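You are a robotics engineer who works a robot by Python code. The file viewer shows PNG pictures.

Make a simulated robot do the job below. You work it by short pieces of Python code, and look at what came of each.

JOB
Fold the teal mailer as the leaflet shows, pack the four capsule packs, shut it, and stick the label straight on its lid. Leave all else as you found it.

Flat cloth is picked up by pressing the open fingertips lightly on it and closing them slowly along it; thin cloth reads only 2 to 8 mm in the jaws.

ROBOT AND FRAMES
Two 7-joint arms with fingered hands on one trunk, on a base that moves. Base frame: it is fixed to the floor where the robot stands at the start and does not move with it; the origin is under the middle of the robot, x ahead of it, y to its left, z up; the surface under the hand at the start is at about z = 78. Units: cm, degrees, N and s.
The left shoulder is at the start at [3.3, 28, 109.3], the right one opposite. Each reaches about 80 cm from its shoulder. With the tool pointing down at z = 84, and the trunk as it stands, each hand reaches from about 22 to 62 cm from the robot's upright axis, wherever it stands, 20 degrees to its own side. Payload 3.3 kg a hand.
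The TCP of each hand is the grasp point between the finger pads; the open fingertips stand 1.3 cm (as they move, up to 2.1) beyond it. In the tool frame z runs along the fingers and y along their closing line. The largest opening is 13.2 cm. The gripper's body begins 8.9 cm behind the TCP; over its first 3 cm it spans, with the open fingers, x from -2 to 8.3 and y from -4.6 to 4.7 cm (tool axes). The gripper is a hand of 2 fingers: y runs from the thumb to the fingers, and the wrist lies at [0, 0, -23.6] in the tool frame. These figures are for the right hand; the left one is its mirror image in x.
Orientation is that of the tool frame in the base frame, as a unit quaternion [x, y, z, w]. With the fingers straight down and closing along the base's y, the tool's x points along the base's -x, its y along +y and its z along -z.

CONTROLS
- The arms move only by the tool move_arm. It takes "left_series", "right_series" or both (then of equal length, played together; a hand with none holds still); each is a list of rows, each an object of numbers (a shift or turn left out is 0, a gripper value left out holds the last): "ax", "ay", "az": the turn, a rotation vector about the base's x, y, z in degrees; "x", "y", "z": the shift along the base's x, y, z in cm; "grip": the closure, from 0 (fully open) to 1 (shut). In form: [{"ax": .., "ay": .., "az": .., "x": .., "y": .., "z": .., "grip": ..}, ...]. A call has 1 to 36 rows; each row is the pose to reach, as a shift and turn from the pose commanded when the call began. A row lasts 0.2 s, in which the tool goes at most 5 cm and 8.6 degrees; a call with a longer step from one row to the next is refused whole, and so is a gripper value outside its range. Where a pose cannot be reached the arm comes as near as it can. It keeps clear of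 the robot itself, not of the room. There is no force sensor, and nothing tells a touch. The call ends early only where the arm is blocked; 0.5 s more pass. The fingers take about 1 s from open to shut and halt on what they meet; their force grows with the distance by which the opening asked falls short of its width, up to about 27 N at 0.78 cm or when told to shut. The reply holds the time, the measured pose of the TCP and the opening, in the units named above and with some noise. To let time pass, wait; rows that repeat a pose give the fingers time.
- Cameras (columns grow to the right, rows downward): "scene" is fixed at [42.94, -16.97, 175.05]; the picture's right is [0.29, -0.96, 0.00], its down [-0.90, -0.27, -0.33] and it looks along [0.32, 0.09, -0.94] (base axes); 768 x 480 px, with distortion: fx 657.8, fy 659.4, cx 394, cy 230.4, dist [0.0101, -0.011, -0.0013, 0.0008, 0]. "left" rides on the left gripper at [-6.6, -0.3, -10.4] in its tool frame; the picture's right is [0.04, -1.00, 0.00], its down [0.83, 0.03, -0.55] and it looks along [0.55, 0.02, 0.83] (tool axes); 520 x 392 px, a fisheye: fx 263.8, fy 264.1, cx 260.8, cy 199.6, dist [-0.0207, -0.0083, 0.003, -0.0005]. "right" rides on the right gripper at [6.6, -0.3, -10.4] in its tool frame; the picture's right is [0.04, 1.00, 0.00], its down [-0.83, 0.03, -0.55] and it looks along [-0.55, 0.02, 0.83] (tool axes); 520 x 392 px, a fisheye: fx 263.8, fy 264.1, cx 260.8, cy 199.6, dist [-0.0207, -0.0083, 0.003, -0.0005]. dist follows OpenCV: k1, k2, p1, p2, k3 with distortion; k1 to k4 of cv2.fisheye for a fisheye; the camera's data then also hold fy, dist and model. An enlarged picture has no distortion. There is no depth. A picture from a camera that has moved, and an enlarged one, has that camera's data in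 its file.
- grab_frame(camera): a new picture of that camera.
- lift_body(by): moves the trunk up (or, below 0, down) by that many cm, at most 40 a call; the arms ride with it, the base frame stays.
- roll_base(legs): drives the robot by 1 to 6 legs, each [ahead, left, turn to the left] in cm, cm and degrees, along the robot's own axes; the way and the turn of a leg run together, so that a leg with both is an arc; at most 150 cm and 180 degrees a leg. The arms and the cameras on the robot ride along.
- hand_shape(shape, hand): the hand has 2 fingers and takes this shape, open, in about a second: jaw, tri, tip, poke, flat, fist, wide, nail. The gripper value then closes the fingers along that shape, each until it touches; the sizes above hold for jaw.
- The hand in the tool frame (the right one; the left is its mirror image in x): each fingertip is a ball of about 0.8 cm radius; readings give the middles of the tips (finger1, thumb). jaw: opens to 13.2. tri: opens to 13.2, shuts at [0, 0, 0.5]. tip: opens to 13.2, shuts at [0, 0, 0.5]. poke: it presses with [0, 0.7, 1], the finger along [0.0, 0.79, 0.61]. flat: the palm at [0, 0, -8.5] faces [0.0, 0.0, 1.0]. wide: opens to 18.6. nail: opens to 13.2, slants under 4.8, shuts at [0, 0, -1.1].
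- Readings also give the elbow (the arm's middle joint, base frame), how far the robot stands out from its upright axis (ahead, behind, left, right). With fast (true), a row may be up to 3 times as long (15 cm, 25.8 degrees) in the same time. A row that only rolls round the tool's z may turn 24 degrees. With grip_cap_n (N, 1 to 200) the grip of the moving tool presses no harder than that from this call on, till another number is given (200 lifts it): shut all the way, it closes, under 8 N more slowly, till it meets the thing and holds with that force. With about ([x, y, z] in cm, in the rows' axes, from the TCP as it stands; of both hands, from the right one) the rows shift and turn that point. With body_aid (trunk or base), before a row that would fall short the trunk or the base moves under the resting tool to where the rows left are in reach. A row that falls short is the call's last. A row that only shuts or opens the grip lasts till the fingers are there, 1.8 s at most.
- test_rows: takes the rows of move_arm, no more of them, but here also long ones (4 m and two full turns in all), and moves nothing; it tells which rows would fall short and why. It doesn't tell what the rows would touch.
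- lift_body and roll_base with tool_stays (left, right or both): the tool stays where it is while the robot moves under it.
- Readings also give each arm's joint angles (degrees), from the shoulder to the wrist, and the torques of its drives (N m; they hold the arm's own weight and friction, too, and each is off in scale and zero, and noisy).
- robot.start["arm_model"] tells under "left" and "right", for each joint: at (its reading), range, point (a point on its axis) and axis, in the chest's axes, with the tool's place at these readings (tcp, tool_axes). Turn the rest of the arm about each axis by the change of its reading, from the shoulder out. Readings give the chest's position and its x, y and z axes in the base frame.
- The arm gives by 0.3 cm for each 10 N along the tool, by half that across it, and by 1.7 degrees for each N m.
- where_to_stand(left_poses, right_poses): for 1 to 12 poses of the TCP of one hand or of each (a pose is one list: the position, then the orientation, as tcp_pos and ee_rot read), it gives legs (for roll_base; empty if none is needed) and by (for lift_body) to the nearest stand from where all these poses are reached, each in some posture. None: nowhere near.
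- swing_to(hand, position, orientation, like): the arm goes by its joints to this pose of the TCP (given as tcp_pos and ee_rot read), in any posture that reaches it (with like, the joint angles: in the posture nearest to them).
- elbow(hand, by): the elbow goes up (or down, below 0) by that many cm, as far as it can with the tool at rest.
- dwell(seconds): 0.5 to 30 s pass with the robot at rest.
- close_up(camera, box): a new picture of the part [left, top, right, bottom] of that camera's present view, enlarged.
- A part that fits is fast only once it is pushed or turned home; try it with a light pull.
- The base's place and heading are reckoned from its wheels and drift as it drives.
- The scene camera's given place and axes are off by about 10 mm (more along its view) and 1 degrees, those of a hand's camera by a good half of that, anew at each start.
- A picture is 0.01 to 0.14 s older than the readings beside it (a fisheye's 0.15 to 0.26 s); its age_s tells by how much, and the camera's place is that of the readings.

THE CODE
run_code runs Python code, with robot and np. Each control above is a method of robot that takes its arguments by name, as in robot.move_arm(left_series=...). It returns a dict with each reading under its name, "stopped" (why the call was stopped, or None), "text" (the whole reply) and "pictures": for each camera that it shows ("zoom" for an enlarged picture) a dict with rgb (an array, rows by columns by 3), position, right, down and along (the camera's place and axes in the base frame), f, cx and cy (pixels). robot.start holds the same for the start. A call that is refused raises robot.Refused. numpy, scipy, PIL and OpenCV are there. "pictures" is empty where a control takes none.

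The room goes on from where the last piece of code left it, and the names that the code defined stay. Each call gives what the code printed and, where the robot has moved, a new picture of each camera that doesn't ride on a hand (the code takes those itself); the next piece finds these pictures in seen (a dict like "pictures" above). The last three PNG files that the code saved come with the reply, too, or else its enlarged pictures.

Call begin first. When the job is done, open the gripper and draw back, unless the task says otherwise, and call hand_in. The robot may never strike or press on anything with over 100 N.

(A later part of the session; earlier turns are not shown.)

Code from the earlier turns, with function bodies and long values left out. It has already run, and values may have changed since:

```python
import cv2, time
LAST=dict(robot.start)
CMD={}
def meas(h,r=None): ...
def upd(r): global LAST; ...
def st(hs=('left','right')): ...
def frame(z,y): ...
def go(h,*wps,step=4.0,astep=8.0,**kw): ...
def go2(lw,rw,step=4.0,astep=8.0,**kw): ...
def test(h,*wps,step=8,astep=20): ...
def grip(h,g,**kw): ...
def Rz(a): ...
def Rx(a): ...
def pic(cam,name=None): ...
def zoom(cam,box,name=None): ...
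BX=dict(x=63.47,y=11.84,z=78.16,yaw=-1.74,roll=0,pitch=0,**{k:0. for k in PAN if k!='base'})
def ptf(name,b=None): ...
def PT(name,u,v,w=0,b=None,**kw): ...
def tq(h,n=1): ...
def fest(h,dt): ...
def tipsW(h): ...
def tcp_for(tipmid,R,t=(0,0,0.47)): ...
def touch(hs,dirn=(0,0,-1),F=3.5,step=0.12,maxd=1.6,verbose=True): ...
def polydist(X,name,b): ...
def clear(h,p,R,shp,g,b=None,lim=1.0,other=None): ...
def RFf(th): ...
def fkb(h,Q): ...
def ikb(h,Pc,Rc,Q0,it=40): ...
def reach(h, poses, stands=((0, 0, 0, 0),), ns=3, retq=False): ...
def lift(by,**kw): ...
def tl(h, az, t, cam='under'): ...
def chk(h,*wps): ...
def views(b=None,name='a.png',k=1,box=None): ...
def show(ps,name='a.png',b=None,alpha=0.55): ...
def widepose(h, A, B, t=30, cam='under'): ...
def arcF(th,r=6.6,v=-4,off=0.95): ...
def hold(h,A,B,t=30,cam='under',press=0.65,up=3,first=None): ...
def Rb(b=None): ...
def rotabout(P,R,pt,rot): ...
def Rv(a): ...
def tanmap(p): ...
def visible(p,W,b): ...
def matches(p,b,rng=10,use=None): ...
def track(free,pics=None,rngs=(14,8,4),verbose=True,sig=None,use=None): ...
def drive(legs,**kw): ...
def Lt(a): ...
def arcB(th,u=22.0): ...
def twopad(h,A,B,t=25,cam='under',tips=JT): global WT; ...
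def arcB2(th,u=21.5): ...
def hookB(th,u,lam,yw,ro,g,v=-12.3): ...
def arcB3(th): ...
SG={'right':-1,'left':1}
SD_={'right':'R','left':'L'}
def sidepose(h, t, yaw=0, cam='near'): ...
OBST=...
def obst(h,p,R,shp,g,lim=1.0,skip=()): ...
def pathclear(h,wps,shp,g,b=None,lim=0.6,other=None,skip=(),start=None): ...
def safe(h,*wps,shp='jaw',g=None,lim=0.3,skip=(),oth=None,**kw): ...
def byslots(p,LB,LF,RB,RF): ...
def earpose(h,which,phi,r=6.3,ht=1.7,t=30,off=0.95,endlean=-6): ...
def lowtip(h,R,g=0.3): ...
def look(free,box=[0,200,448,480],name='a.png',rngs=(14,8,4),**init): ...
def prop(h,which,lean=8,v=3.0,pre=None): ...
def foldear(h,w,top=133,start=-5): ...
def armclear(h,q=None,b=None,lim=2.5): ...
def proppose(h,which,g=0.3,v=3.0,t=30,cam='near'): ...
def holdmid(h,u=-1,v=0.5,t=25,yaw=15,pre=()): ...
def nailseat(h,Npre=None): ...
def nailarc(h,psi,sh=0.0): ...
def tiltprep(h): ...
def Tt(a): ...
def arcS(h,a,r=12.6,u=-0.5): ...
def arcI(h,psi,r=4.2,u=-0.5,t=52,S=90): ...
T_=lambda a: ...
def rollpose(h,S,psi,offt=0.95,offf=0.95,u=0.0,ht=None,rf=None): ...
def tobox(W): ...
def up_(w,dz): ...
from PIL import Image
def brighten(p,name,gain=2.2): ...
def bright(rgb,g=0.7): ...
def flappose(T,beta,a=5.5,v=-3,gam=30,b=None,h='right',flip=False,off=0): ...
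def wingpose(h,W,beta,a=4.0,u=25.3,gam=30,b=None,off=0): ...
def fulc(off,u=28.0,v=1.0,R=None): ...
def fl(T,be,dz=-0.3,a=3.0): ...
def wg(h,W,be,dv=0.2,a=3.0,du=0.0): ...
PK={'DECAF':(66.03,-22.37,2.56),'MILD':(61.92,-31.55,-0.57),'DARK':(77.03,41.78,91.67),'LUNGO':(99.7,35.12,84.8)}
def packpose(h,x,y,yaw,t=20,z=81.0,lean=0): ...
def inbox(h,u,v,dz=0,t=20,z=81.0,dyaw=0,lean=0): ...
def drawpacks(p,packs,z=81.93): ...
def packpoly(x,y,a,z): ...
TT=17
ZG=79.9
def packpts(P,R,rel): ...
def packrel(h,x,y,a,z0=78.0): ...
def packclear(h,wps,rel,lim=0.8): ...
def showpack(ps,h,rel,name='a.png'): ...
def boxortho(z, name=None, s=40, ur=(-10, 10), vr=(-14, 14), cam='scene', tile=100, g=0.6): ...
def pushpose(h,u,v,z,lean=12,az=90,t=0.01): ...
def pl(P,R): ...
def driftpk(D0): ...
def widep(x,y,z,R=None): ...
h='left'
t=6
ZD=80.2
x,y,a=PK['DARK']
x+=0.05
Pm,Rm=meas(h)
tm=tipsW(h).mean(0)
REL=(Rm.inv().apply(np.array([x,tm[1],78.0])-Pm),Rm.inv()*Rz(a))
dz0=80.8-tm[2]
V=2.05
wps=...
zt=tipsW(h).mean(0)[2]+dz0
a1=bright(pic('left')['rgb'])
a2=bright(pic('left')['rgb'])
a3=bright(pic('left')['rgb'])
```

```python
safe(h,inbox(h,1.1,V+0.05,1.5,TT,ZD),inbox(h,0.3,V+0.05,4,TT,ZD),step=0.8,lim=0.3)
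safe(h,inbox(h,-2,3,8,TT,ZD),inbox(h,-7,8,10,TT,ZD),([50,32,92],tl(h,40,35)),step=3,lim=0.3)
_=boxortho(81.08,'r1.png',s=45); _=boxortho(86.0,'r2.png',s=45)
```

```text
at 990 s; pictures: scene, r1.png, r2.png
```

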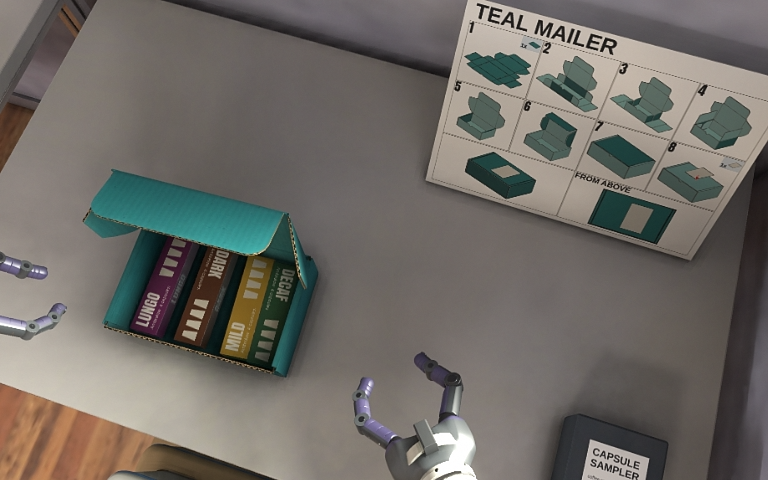

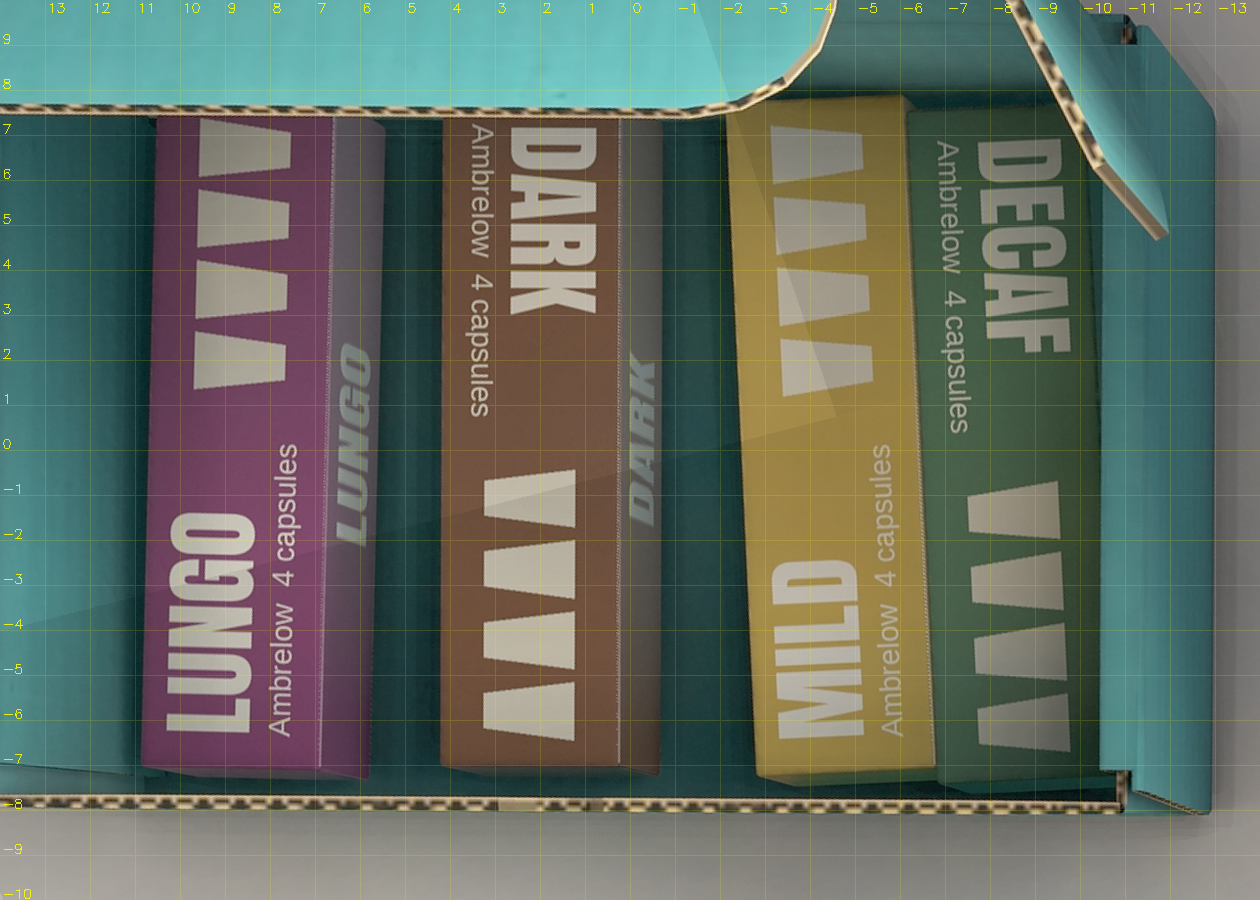

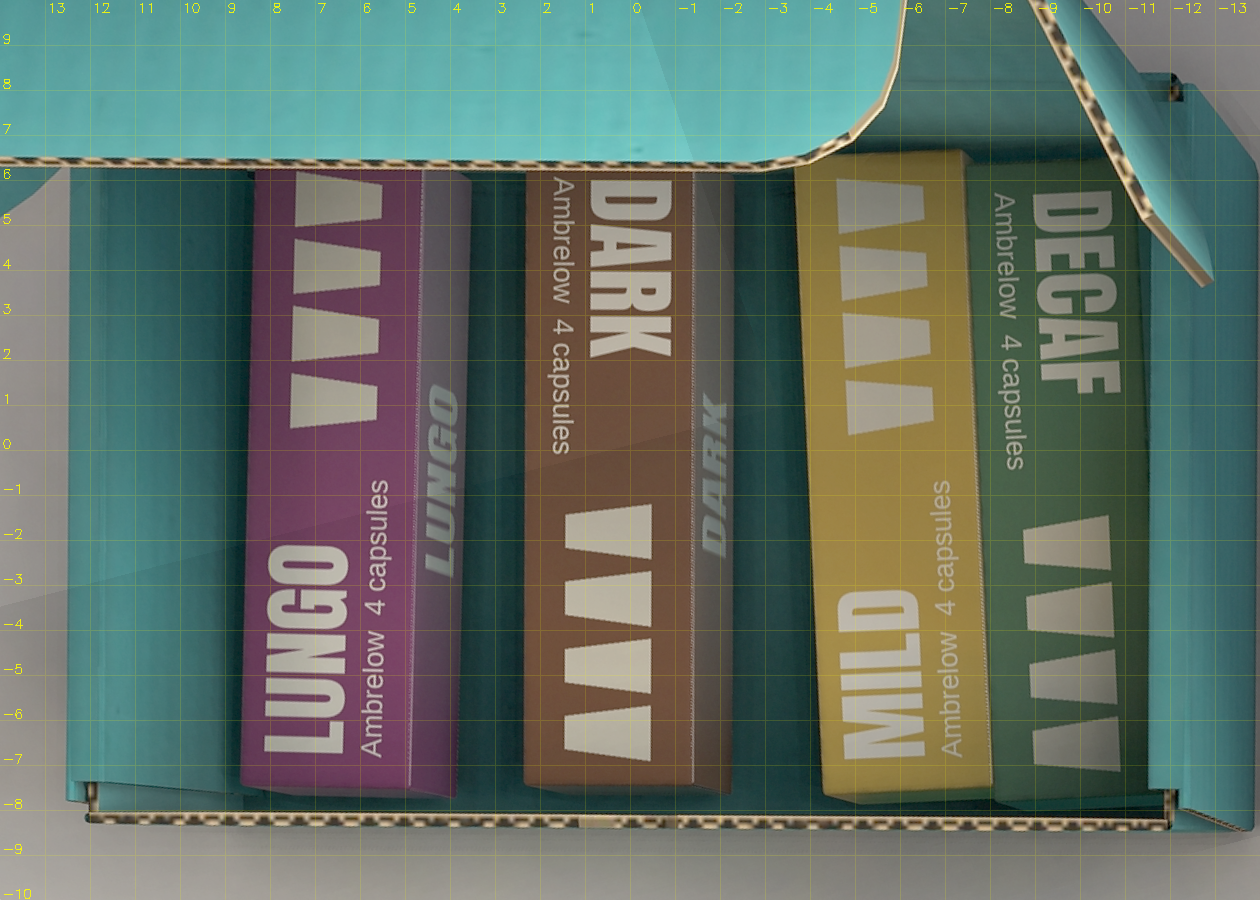

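```python
BX.update(x=BX['x']+0.2,yaw=BX['yaw']-0.4)
h='right'; grip(h,0.0)
R=Rb()*Rx(5)*tl(h,0,17)
def thumbat(u,v,z): X=PT('base',u,v); return tcp_for([X[0],X[1],z],R,(0,-7.45,0.47)),R
wps=[([48,-8,95],tl(h,20,30)),thumbat(-8,-10,91),thumbat(-2.5,-9.0,88),thumbat(-2.5,-9.0,82.6)]
print(pathclear(h,wps,'jaw',0.0,lim=1.5)); safe(h,*wps,step=3,lim=0.5); print(tobox(tipsW(h)).round(2))
touch([h],F=2.5,step=0.08,maxd=1.0)
P,R_=CMD[h]; go(h,(P+Rb().apply([0.45,0.8,0]),R_),step=0.25); print(tobox(tipsW(h)).round(2))
P,R_=CMD[h]; go(h,(P+[0,0,1.5],R_),step=0.7)
safe(h,thumbat(-3,-8.5,88),thumbat(-8,-10,91),([48,-10,95],tl(h,30,35)),step=3,lim=0.5)
_=boxortho(81.08,'r1.png',s=45)
```

```text
{}
[[-2.57  5.82  5.67]
 [-2.62 -9.02  4.43]]
right touch f 2.8 lag 0.15 tips [[54.07, 20.08, 83.74], [54.52, 5.25, 82.5]]
[[-2.03  6.54  5.75]
 [-2.08 -8.3   4.51]]
at 1004 s; pictures: scene, r1.png
```

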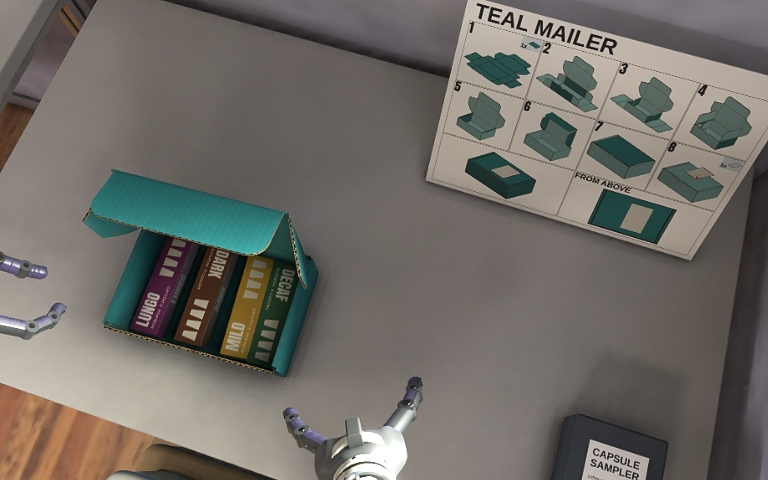

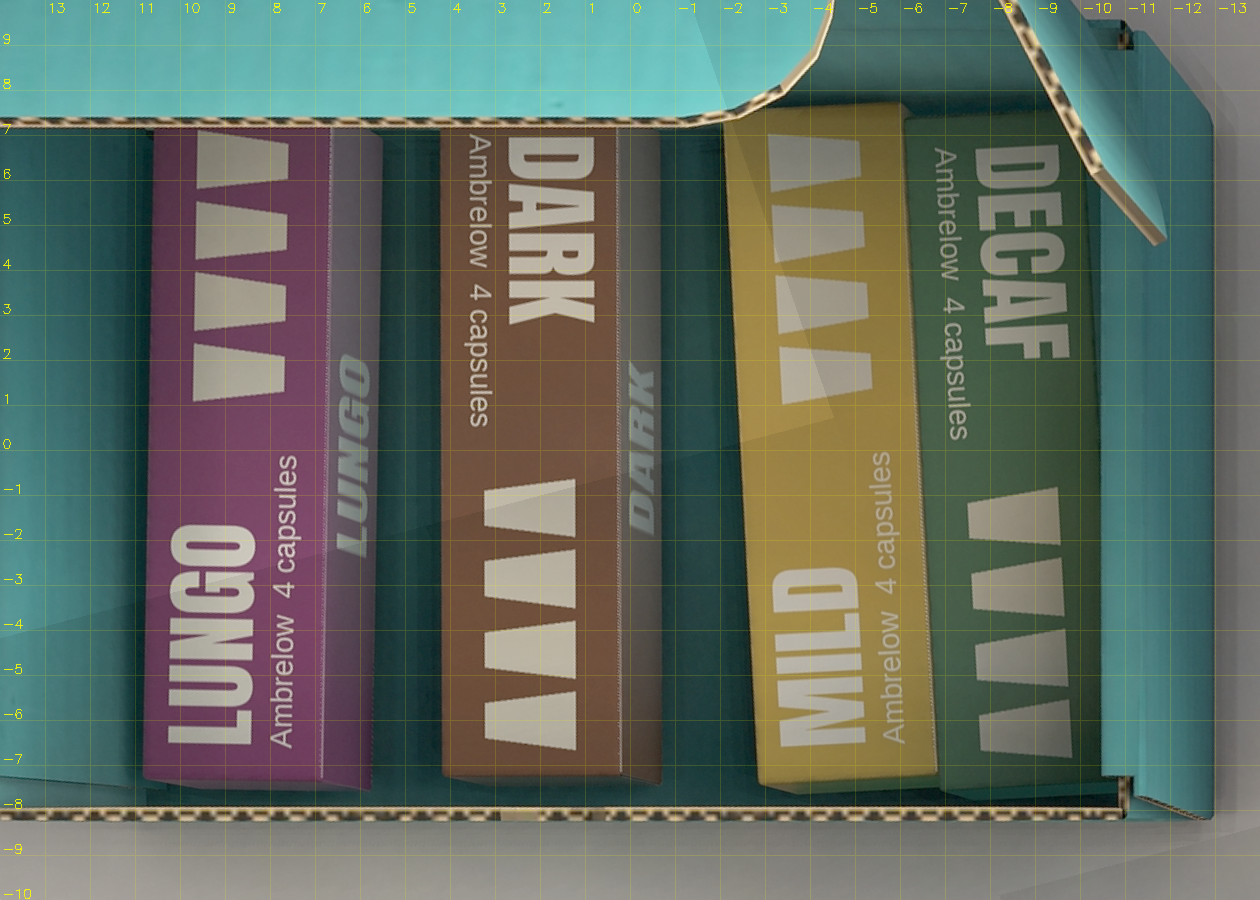

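```python
safe(h,*wps[1:],step=3,lim=0.5)
t0=tq(h,2)
for z in (82.0,81.8,81.65):
    go(h,thumbat(-2.5,-9.0,z),step=0.3); print(z,tipsW(h)[1].round(2),fest(h,tq(h,2)-t0).round(1))
P,R_=CMD[h]; go(h,(P+Rb().apply([0.45,0.9,0]),R_),step=0.25); print(tobox(tipsW(h)).round(2),fest(h,tq(h,2)-t0).round(1))
P,R_=CMD[h]; go(h,(P+[0,0,1.5],R_),step=0.7)
safe(h,thumbat(-3,-8.5,88),thumbat(-8,-10,91),([48,-10,95],tl(h,30,35)),step=3,lim=0.5)
_=boxortho(81.08,'r1.png',s=45)
```

```text
82.0 [54.49  5.11 82.21] [-0.2 -0.5  0.8]
81.8 [54.47  5.11 82.08] [-0.2 -0.3  0.6]
81.65 [54.6   5.05 82.02] [ 0.  -0.8  2.8]
[[-2.07  6.79  4.9 ]
 [-2.09 -8.1   3.81]] [-0.  -2.1  3.3]
at 1019 s; pictures: scene, r1.png
```

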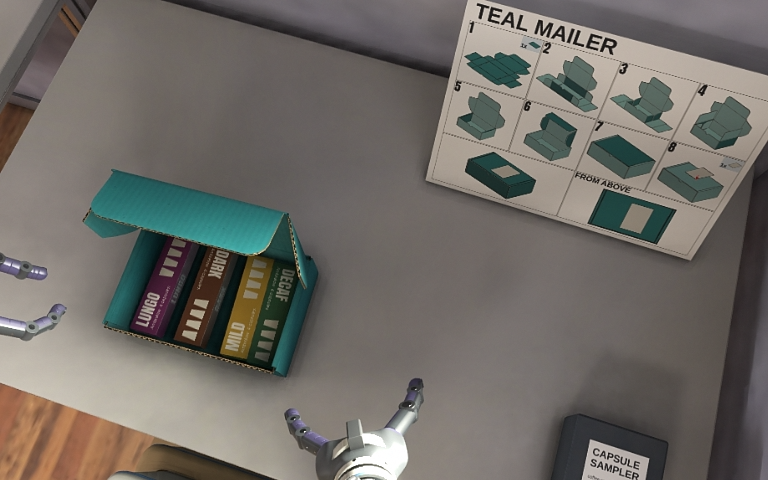

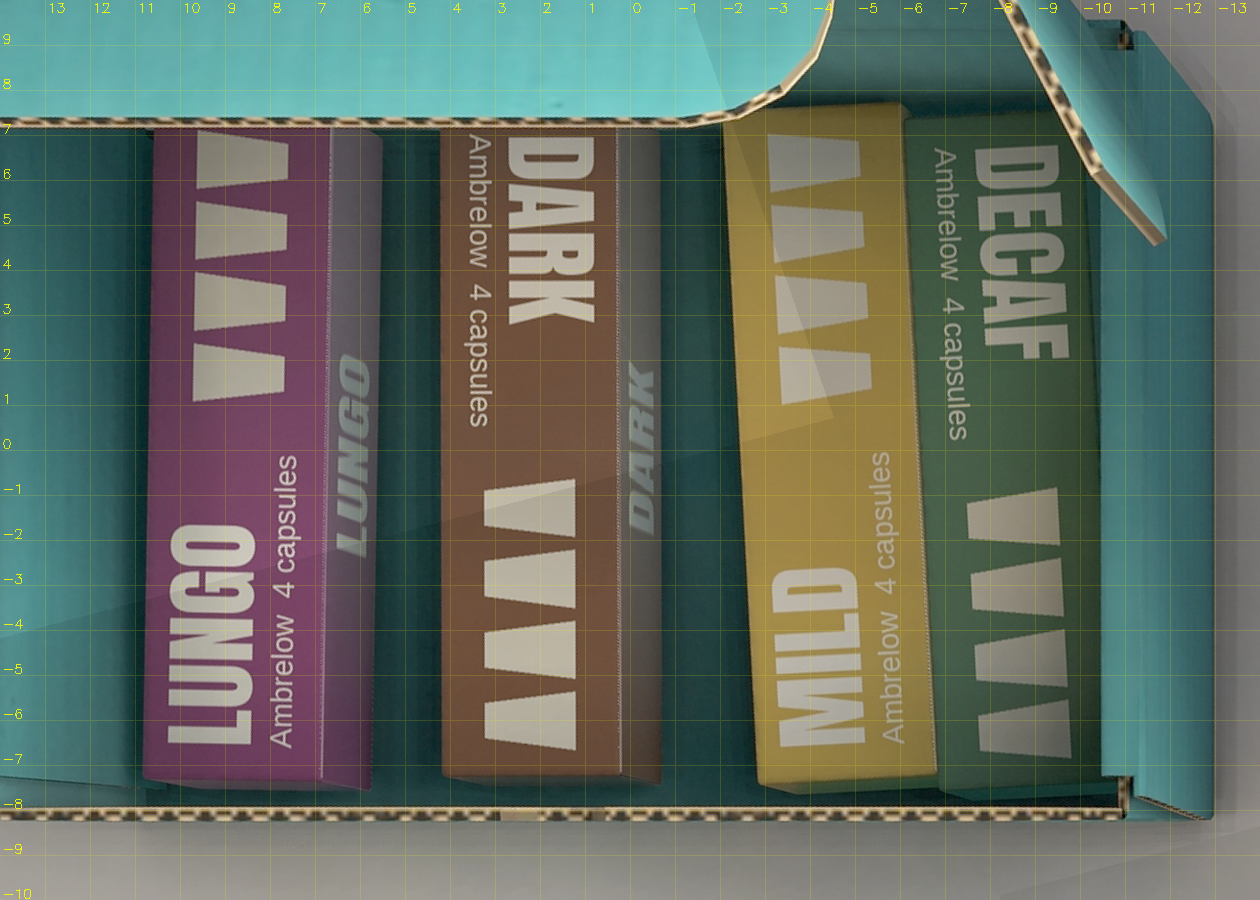

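```python
safe(h,*wps[1:],step=3,lim=0.5)
t0=tq(h,2)
for z in (81.8,81.55,81.35):
    go(h,thumbat(-2.5,-9.0,z),step=0.3); print(z,tipsW(h)[1].round(2),fest(h,tq(h,2)-t0).round(1))
P,R_=CMD[h]; go(h,(P+Rb().apply([0.5,1.0,0]),R_),step=0.25); print(tobox(tipsW(h)).round(2),fest(h,tq(h,2)-t0).round(1))
P,R_=CMD[h]; go(h,(P+[0,0,1.8],R_),step=0.7)
safe(h,thumbat(-3,-8.5,88),thumbat(-8,-10,91),([48,-10,95],tl(h,30,35)),step=3,lim=0.5)
_=boxortho(81.08,'r1.png',s=45)
```

```text
81.8 [54.52  5.12 81.95] [-0.3 -0.6  1.3]
81.55 [54.69  5.09 82.04] [-0.6 -0.3  4.3]
81.35 [54.61  5.19 81.92] [-0.3 -0.4  7.3]
[[-1.94  6.64  4.6 ]
 [-2.08 -8.37  3.73]] [-1.  -5.1  8.5]
at 1035 s; pictures: scene, r1.png
```

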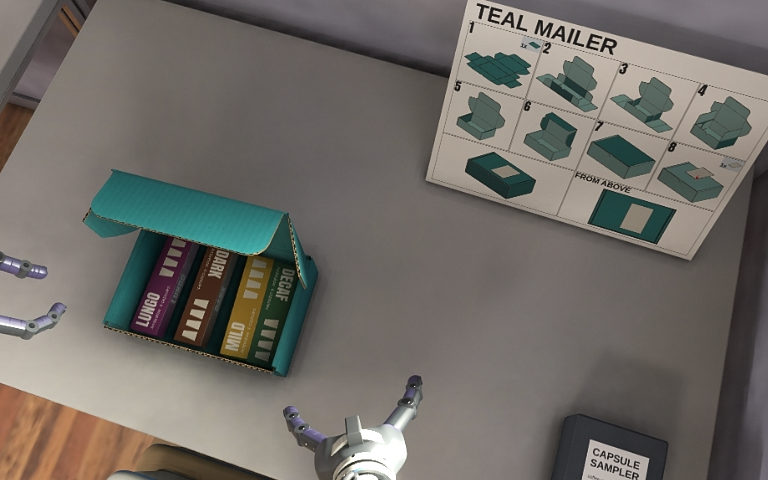

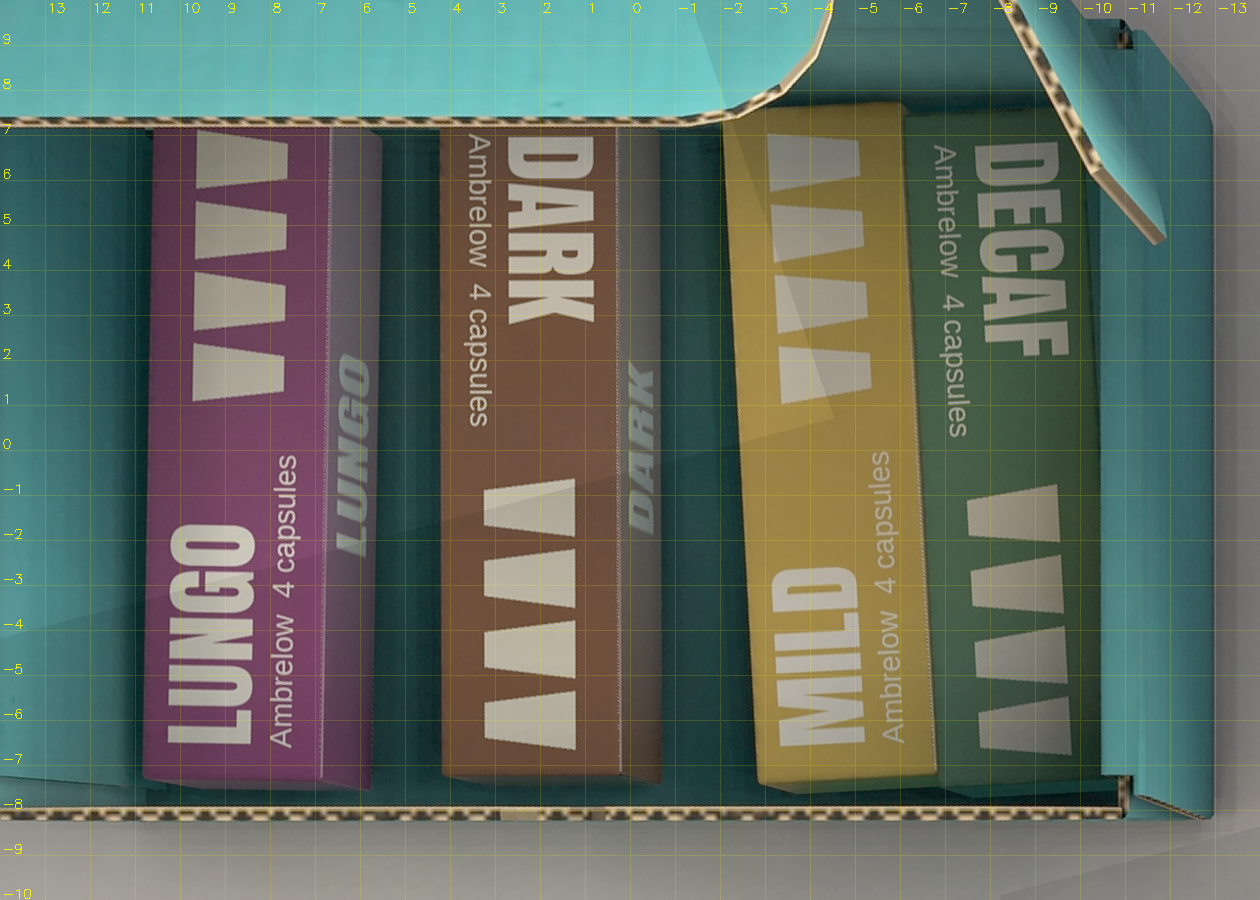

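```python
ps=track(['L','T','WR','WL'],[zoom('scene',[60,160,380,380]),pic('left'),pic('right')],rngs=(8,4))
b0=dict(BX); TH=(0,-7.45,0.47)
def wingtip(h,A,W,s=11.8,a=3.2,dz=0,az=65,t=65,b=None):
    b=b or b0; n='W'+SD_[h]; R=Rz(b['yaw'])*tl(h,az,t)
    X=PT(n,15.74+s,SG[h]*(11.3+a),-0.97,b=b,**{'L':A+90-b['B'],n:W}); return tcp_for(X+[0,0,dz],R,TH),R
A0=BX['B']+BX['L']-90; print(A0)
for h in ('left','right'):
    h2='left' if h=='right' else 'right'
    for A,W in ((A0,60),(A0,100),(20,100),(40,100),(60,100),(60,70)):
        P,R=wingtip(h,A,W); bb=dict(BX,L=A+90-BX['B'],WL=max(W,67) if A<50 else 90,WR=max(W,67) if A<50 else 90)
        print(h,A,W,P.round(1),clear(h,P,R,'jaw',0.0,b=bb,lim=1.5,other=(*wingtip(h2,A,W),'jaw',0.0)))
    P,R=wingtip(h,A0,60)
    print(test(h,(P+[0,SG[h]*4,0],R),(P,R),*[wingtip(h,A,100) for A in (A0,20,40,60)],(wingtip(h,60,100)[0]+[0,SG[h]*5,2],))[:250])
```

```text
{'L': -0.15, 'T': 72.0, 'WR': 65.79, 'WL': 67.57} med 0.88 [365, 287, 281]
-1.6471799016081121
left -1.6471799016081121 60 [55.6 25.2 98. ] [(0.4, 'WL', 'ttip')]
left -1.6471799016081121 100 [54.7 23.2 98. ] [(0.02, 'WL', 'ttip')]
left 20 100 [50.5 23.  96.1] [(0.02, 'WL', 'ttip')]
left 40 100 [47.5 22.9 93. ] [(0.02, 'WL', 'ttip')]
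left 60 100 [45.8 22.9 89.2] [(-0.55, 'WL', 'ttip')]
left 60 70 [46.1 24.5 89.7] [(1.06, 'WL', 'ttip')]
every row is in reach
left fingertips at the last pose, as now bent (base frame): [[43.4, 26.3, 90.9], [48.4, 28.9, 90.8]]
right -1.6471799016081121 60 [56.4  3.3 98. ] [(0.4, 'WR', 'ttip')]
right -1.6471799016081121 100 [55.3  5.3 98. ] [(0.02, 'WR', 'ttip')]
right 20 100 [51.1  5.1 96.1] [(0.02, 'WR', 'ttip')]
right 40 100 [48.1  5.  93. ] [(0.02, 'WR', 'ttip')]
right 60 100 [46.4  5.  89.2] [(-0.55, 'WR', 'ttip')]
right 60 70 [46.8  3.4 89.7] [(1.06, 'WR', 'ttip')]
every row is in reach
right fingertips at the last pose, as now bent (base frame): [[39.8, 3.3, 91.1], [53.5, -2.5, 91.1]]
at 1035 s; pictures: scene, 1869_zoom.png
```

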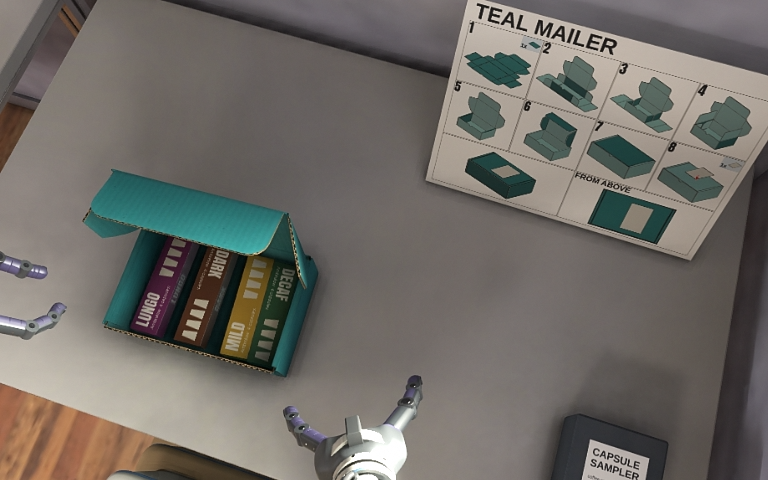

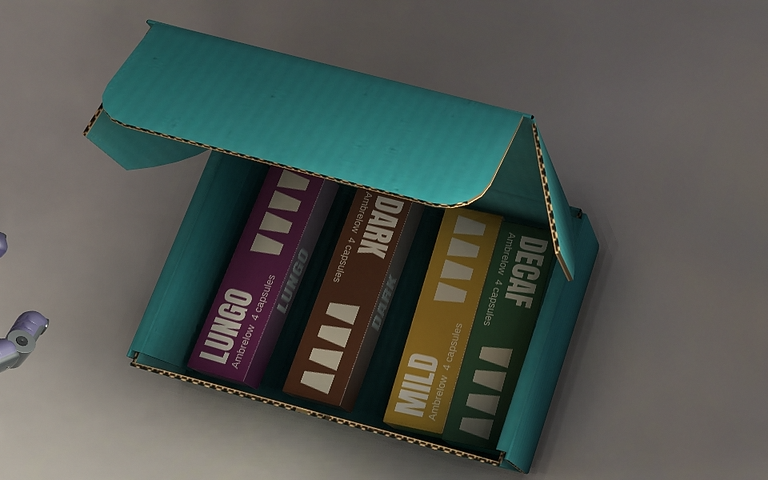

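```python
for h in ('left','right'):
    P,R=wingtip(h,A0,55)
    safe(h,(P+[-4,SG[h]*7,0],R,0.0),(P+[0,SG[h]*3,0],R),(P,R),step=3.5,lim=0.4,g=0.0,grip_cap_n=25)
upd(robot.dwell(seconds=0.6)); T0={h:tq(h,2) for h in ('left','right')}
def both(A,W,dz=0,du=0,**kw):
    w={h:wingtip(h,A,W,dz=dz) for h in ('left','right')}
    go2([(w['left'][0]+[du,0,0],w['left'][1])],[(w['right'][0]+[du,0,0],w['right'][1])],**kw)
def rep(tag):
    print(tag,*[(h,(meas(h)[0]-CMD[h][0]).round(2).tolist(),fest(h,np.array(LAST[h+'_joint torques'])-T0[h]).round(1).tolist()) for h in ('left','right')])
for W in (66,75,84,93,101):
    both(A0+1,W,step=0.4); rep(W)
ps=look(['x','y','yaw','L','WR','WL'],box=[40,150,400,400],WL=94,WR=94)
```

```text
66 ('left', [-0.18, 0.24, -0.0], [-0.0, 0.3, 0.7]) ('right', [-0.01, -0.15, 0.15], [-0.5, -2.2, -0.2])
75 ('left', [-0.1, 0.13, -0.05], [-0.9, 2.4, 1.5]) ('right', [-0.06, -0.12, 0.11], [-0.8, -3.1, 2.1])
84 ('left', [-0.06, 0.2, -0.11], [0.5, 0.7, 0.2]) ('right', [0.01, 0.1, 0.16], [1.0, -1.7, -0.7])
93 ('left', [-0.15, 0.21, -0.11], [-0.2, 2.9, 1.8]) ('right', [-0.07, 0.07, 0.07], [1.7, -1.3, -0.2])
101 ('left', [-0.13, 0.17, -0.11], [0.3, 3.9, 1.5]) ('right', [-0.12, 0.06, -0.02], [1.2, -3.1, -0.9])
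{'x': 56.88, 'y': 14.49, 'yaw': 1.71, 'L': 2.37, 'WR': 94.13, 'WL': 95.3} med 0.55 [245, 187, 194]
at 1047 s; pictures: scene, a.png
```

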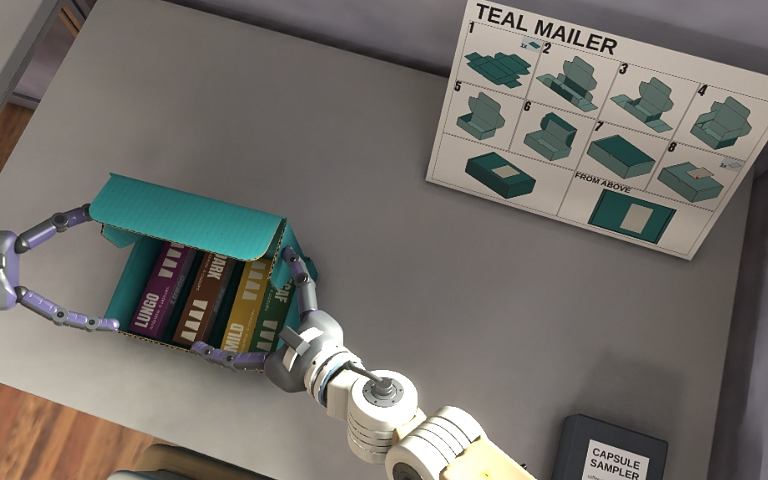

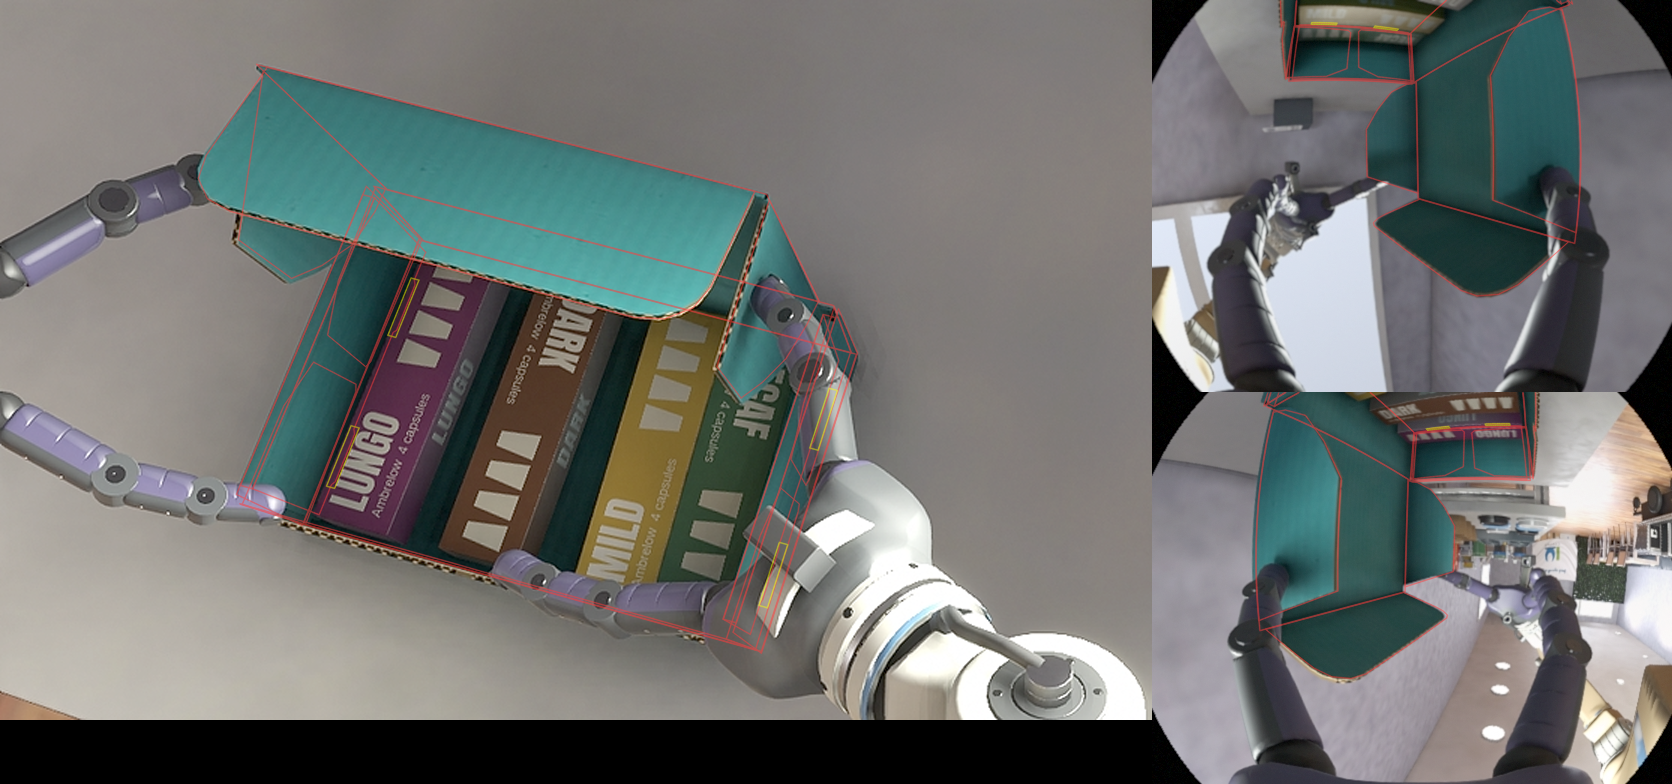

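```python
for A in (2,6,10,14,18,22):
    both(A,104,dz=-0.25,step=0.6); rep(A)
ps=look(['x','y','yaw','L','WR','WL'],box=[40,170,400,420],L=22)
```

```text
2 ('left', [-0.21, 0.21, 0.02], [2.6, -0.5, 0.0]) ('right', [0.01, -0.01, 0.25], [2.7, -1.3, -0.0])
6 ('left', [-0.03, 0.27, -0.16], [2.0, 0.9, 0.5]) ('right', [-0.06, 0.14, 0.22], [1.9, -3.1, 1.3])
10 ('left', [-0.07, 0.25, -0.03], [2.0, 1.6, 0.7]) ('right', [0.12, -0.05, 0.32], [3.9, 0.0, -0.7])
14 ('left', [-0.19, 0.17, -0.12], [1.4, 2.1, 1.2]) ('right', [-0.06, -0.11, 0.25], [3.0, -1.0, 0.3])
18 ('left', [-0.11, 0.29, -0.03], [2.1, 1.9, 2.3]) ('right', [-0.12, -0.01, 0.15], [3.6, -0.1, -0.5])
22 ('left', [-0.16, 0.27, -0.13], [4.9, -2.6, -1.8]) ('right', [-0.08, 0.08, 0.07], [4.2, 0.7, -1.1])
{'x': 56.45, 'y': 14.4, 'yaw': 1.88, 'L': 16.37, 'WR': 98.72, 'WL': 98.42} med 0.73 [364, 214, 235]
at 1052 s; pictures: scene, a.png
```

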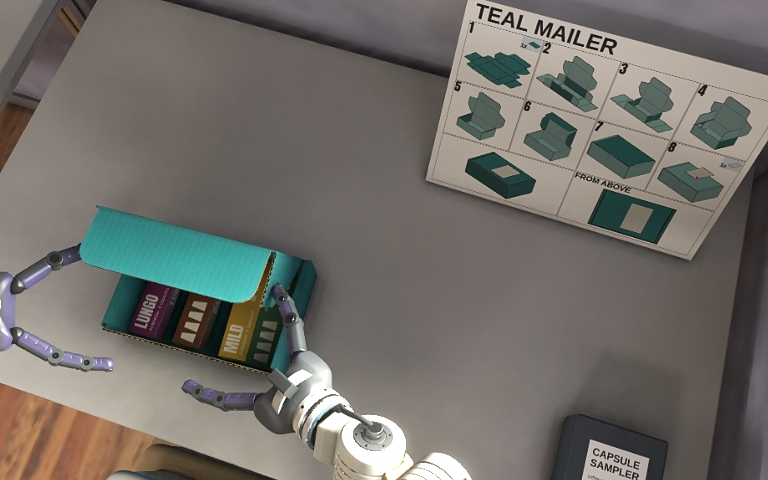

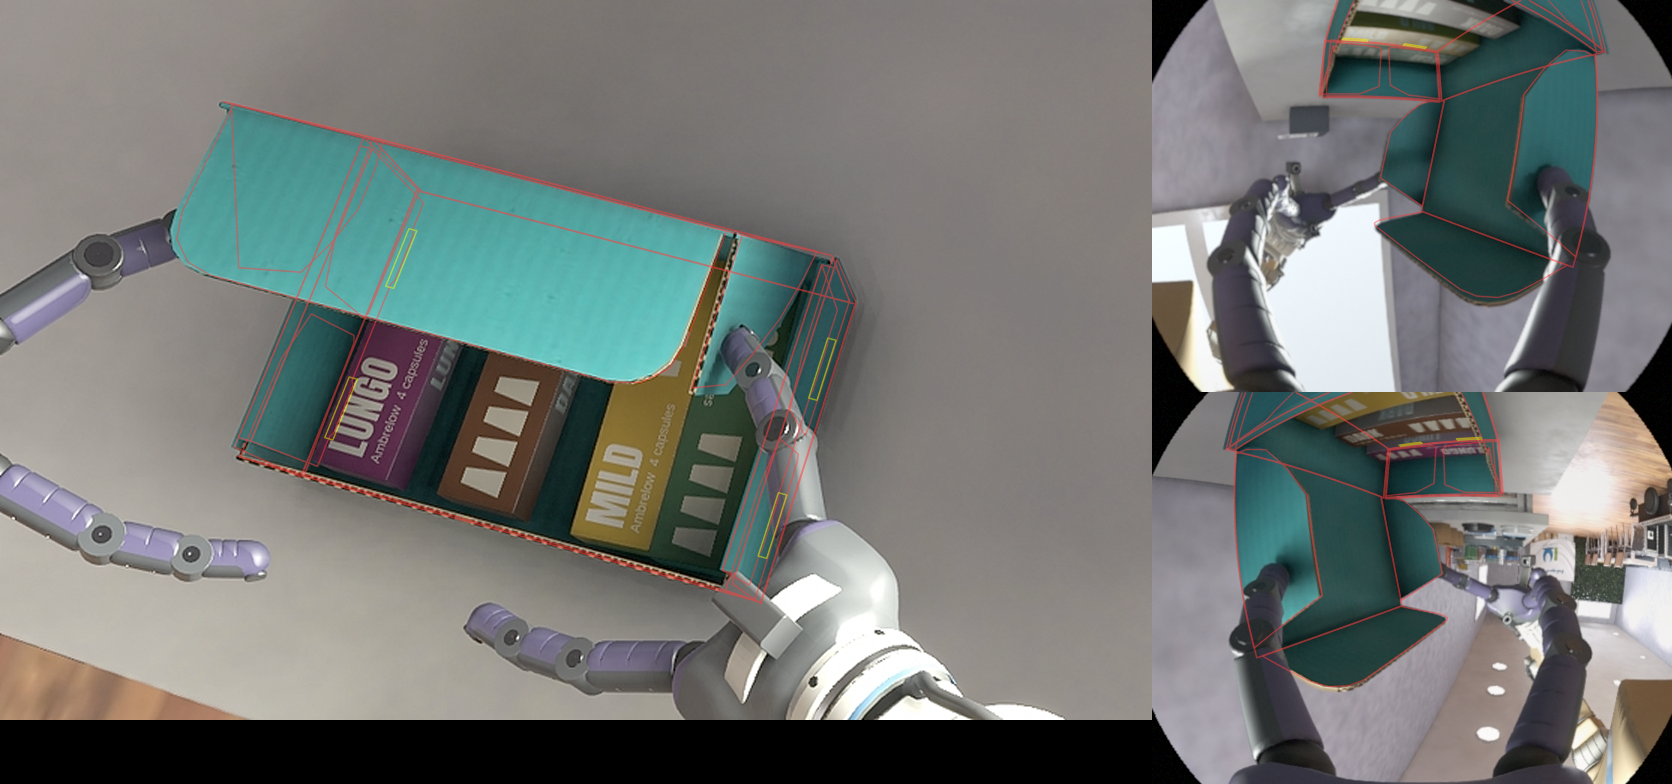

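```python
def onwing(h):
    n='W'+SD_[h]; R,t=ptf(n,BX); q=R.T@(tipsW(h)[1]-t); return np.array([q[0]-15.74,SG[h]*q[1]-11.3,q[2]])
BX.update(x=56.45)
ps=track(['x','y','yaw','pitch','B','L','T','WR','WL'],[zoom('scene',[40,170,400,420]),pic('left'),pic('right')],rngs=(6,4),sig={'B':1.0,'pitch':1.0})
for h in ('left','right'): print(h,onwing(h).round(2))
show(ps,'a.png')
```

```text
{'x': 56.76, 'y': 14.44, 'yaw': 1.93, 'pitch': -1.12, 'B': 90.62, 'L': 12.73, 'T': 72.33, 'WR': 98.34, 'WL': 98.29} med 0.38 [372, 217, 225]
left [10.67  4.78 -0.98]
right [10.88  4.5  -0.93]
at 1052 s; pictures: a.png
```

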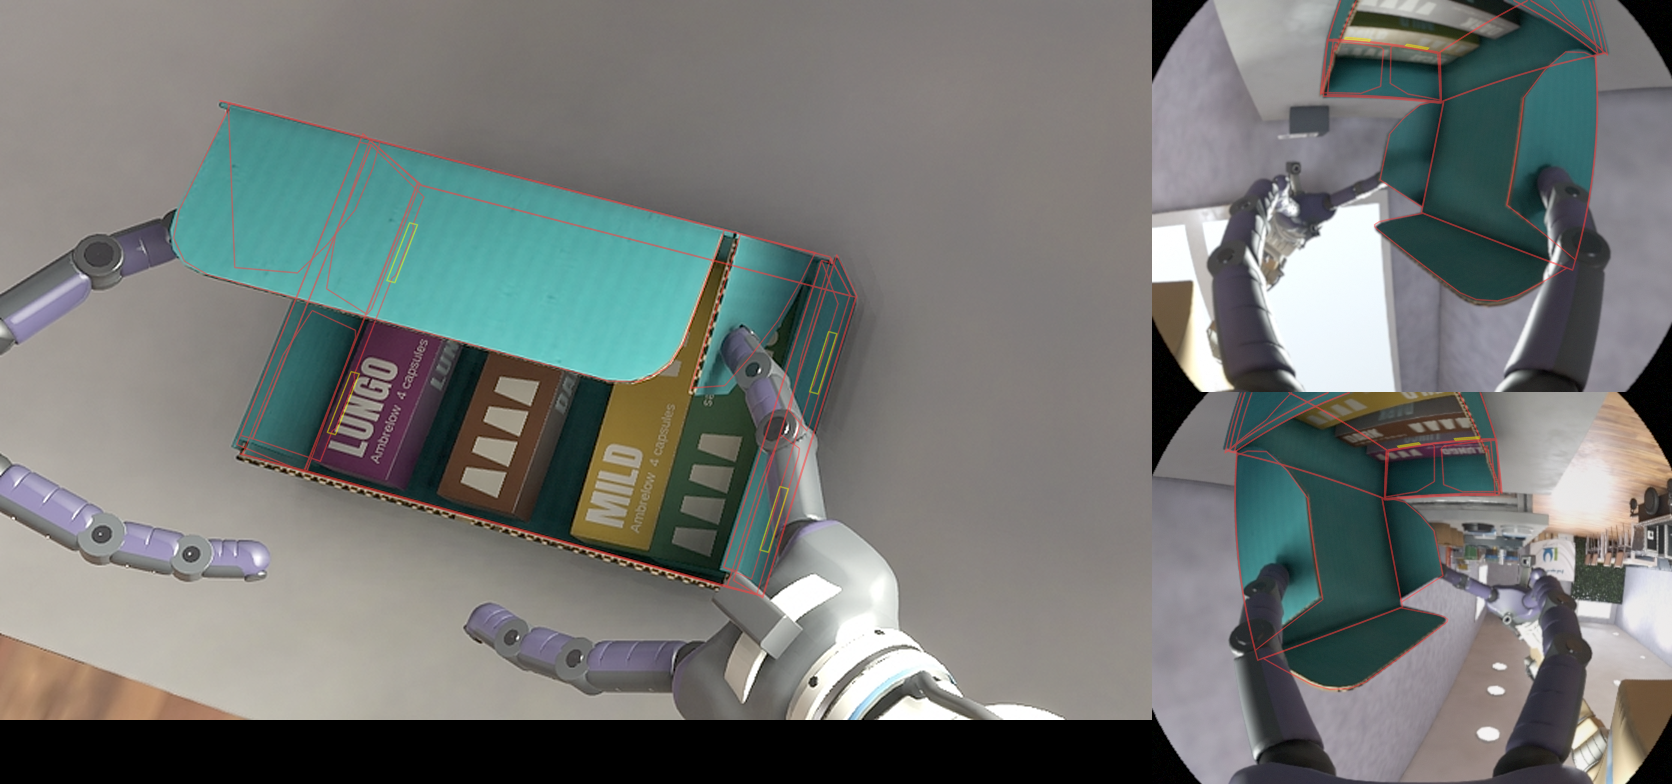

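```python
BX.update(x=56.6,pitch=0,B=88.5); b0=dict(BX)
def both2(A,W,s,a,**kw):
    w={h:wingtip(h,A,W,s=s,a=a) for h in ('left','right')}; go2([w['left']],[w['right']],**kw)
for A,W in ((10,100),(4,98),(1,88),(0,76),(0,62),(0,50)): both2(A,W,10.8,4.6,step=0.7)
go2([(CMD['left'][0]+[0,4,0],)],[(CMD['right'][0]+[0,-4,0],)],step=2); upd(robot.dwell(seconds=0.5))
ps=look(['x','y','yaw','L','T','WR','WL'],box=[40,150,400,400],L=1,WL=67,WR=66)
b0=dict(BX)
def corner(h,A,W,T,ow=0.97,of=0.97,s=11.3,a=3.8,af=1.9,vf=8.0,b=None):
    b=dict(b or b0); n='W'+SD_[h]; sg=SG[h]; b.update({'L':A+90-b['B'],n:W,'T':T})
    Tq=PT(n,15.74+s,sg*(11.3+a),-ow,b=b); Q=PT('T',31.25+af,sg*vf,-of,b=b)
    d=np.linalg.norm(Q-Tq); y=(Q-Tq)/d; Rl,_=ptf('L',b); z=Rl@np.array([-0.53,-sg*0.85,0]); z=z-y*(z@y)
    R=frame(z,y); return (Tq+Q)/2-R.apply([0,0,0.47]),R,float(np.clip(1-(d-1.6)/13.2,0,1))
for h in ('left','right'):
    h2='left' if h=='right' else 'right'
    for A,W,T,o in ((0,67,72,2.2),(0,100,72,0.97),(15,100,88,0.97),(40,100,86,0.97),(58,100,84,0.97)):
        P,R,g=corner(h,A,W,T,o,o); P2,R2,g2=corner(h2,A,W,T,o,o)
        print(h,A,P.round(1),R.apply([0,0,1]).round(2),round(g,2),clear(h,P,R,'jaw',g,b=dict(BX,L=A+1.5,WL=W,WR=W,T=T),lim=1.2,other=(P2,R2,'jaw',g2)))
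    P,R,g=corner(h,0,67,72,2.2,2.2)
    print(test(h,(P-R.apply([0,0,6]),R),(P,R),*[corner(h,A,100,86) for A in (0,20,40,58)])[:200])
```

```text
{'x': 56.72, 'y': 14.51, 'yaw': 2.01, 'L': 4.35, 'T': 69.9, 'WR': 76.28, 'WL': 74.49} med 0.55 [315, 228, 239]
left 0 [ 62.6  26.5 101. ] [-0.01 -0.72 -0.7 ] 0.38 []
left 0 [ 61.8  24.9 100.3] [ 0.03 -0.85 -0.53] 0.58 [(0.0, 'T', 'ftip'), (0.05, 'WL', 'ttip'), (1.18, 'L', 'ftip')]
left 15 [58.1 24.8 98.9] [ 0.16 -0.82 -0.55] 0.62 [(-0.0, 'T', 'ftip'), (0.05, 'WL', 'ttip'), (1.18, 'L', 'ftip')]
left 40 [53.2 24.6 95. ] [ 0.38 -0.82 -0.43] 0.61 [(-0.0, 'T', 'ftip'), (0.05, 'WL', 'ttip'), (1.18, 'L', 'ftip')]
left 58 [50.9 24.5 91.1] [ 0.49 -0.82 -0.3 ] 0.61 [(-0.0, 'T', 'ftip'), (0.05, 'WL', 'ttip'), (1.18, 'L', 'ftip')]
every row is in reach
left fingertips at the last pose, as now bent (base frame): [[47.4, 20.2, 95.8], [54.7, 28.4, 85.7]]
right 0 [ 63.4   3.  101. ] [-0.06  0.71 -0.7 ] 0.38 []
right 0 [ 62.5   4.5 100.3] [-0.03  0.85 -0.53] 0.58 [(0.0, 'T', 'ftip'), (0.05, 'WR', 'ttip'), (1.18, 'L', 'ftip')]
right 15 [58.8  4.4 98.9] [ 0.1   0.83 -0.55] 0.62 [(-0.0, 'T', 'ftip'), (0.05, 'WR', 'ttip'), (1.18, 'L', 'ftip')]
right 40 [53.9  4.2 95. ] [ 0.32  0.84 -0.43] 0.61 [(-0.0, 'T', 'ftip'), (0.05, 'WR', 'ttip'), (1.18, 'L', 'ftip')]
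right 58 [51.7  4.1 91.1] [ 0.43  0.85 -0.3 ] 0.61 [(-0.0, 'T', 'ftip'), (0.05, 'WR', 'ttip'), (1.18, 'L', 'ftip')]
every row is in reach
right fingertips at the last pose, as now bent (base frame): [[48.0, 8.4, 96.0], [55.7, 0.7, 86.0]]
at 1059 s; pictures: scene, a.png
```

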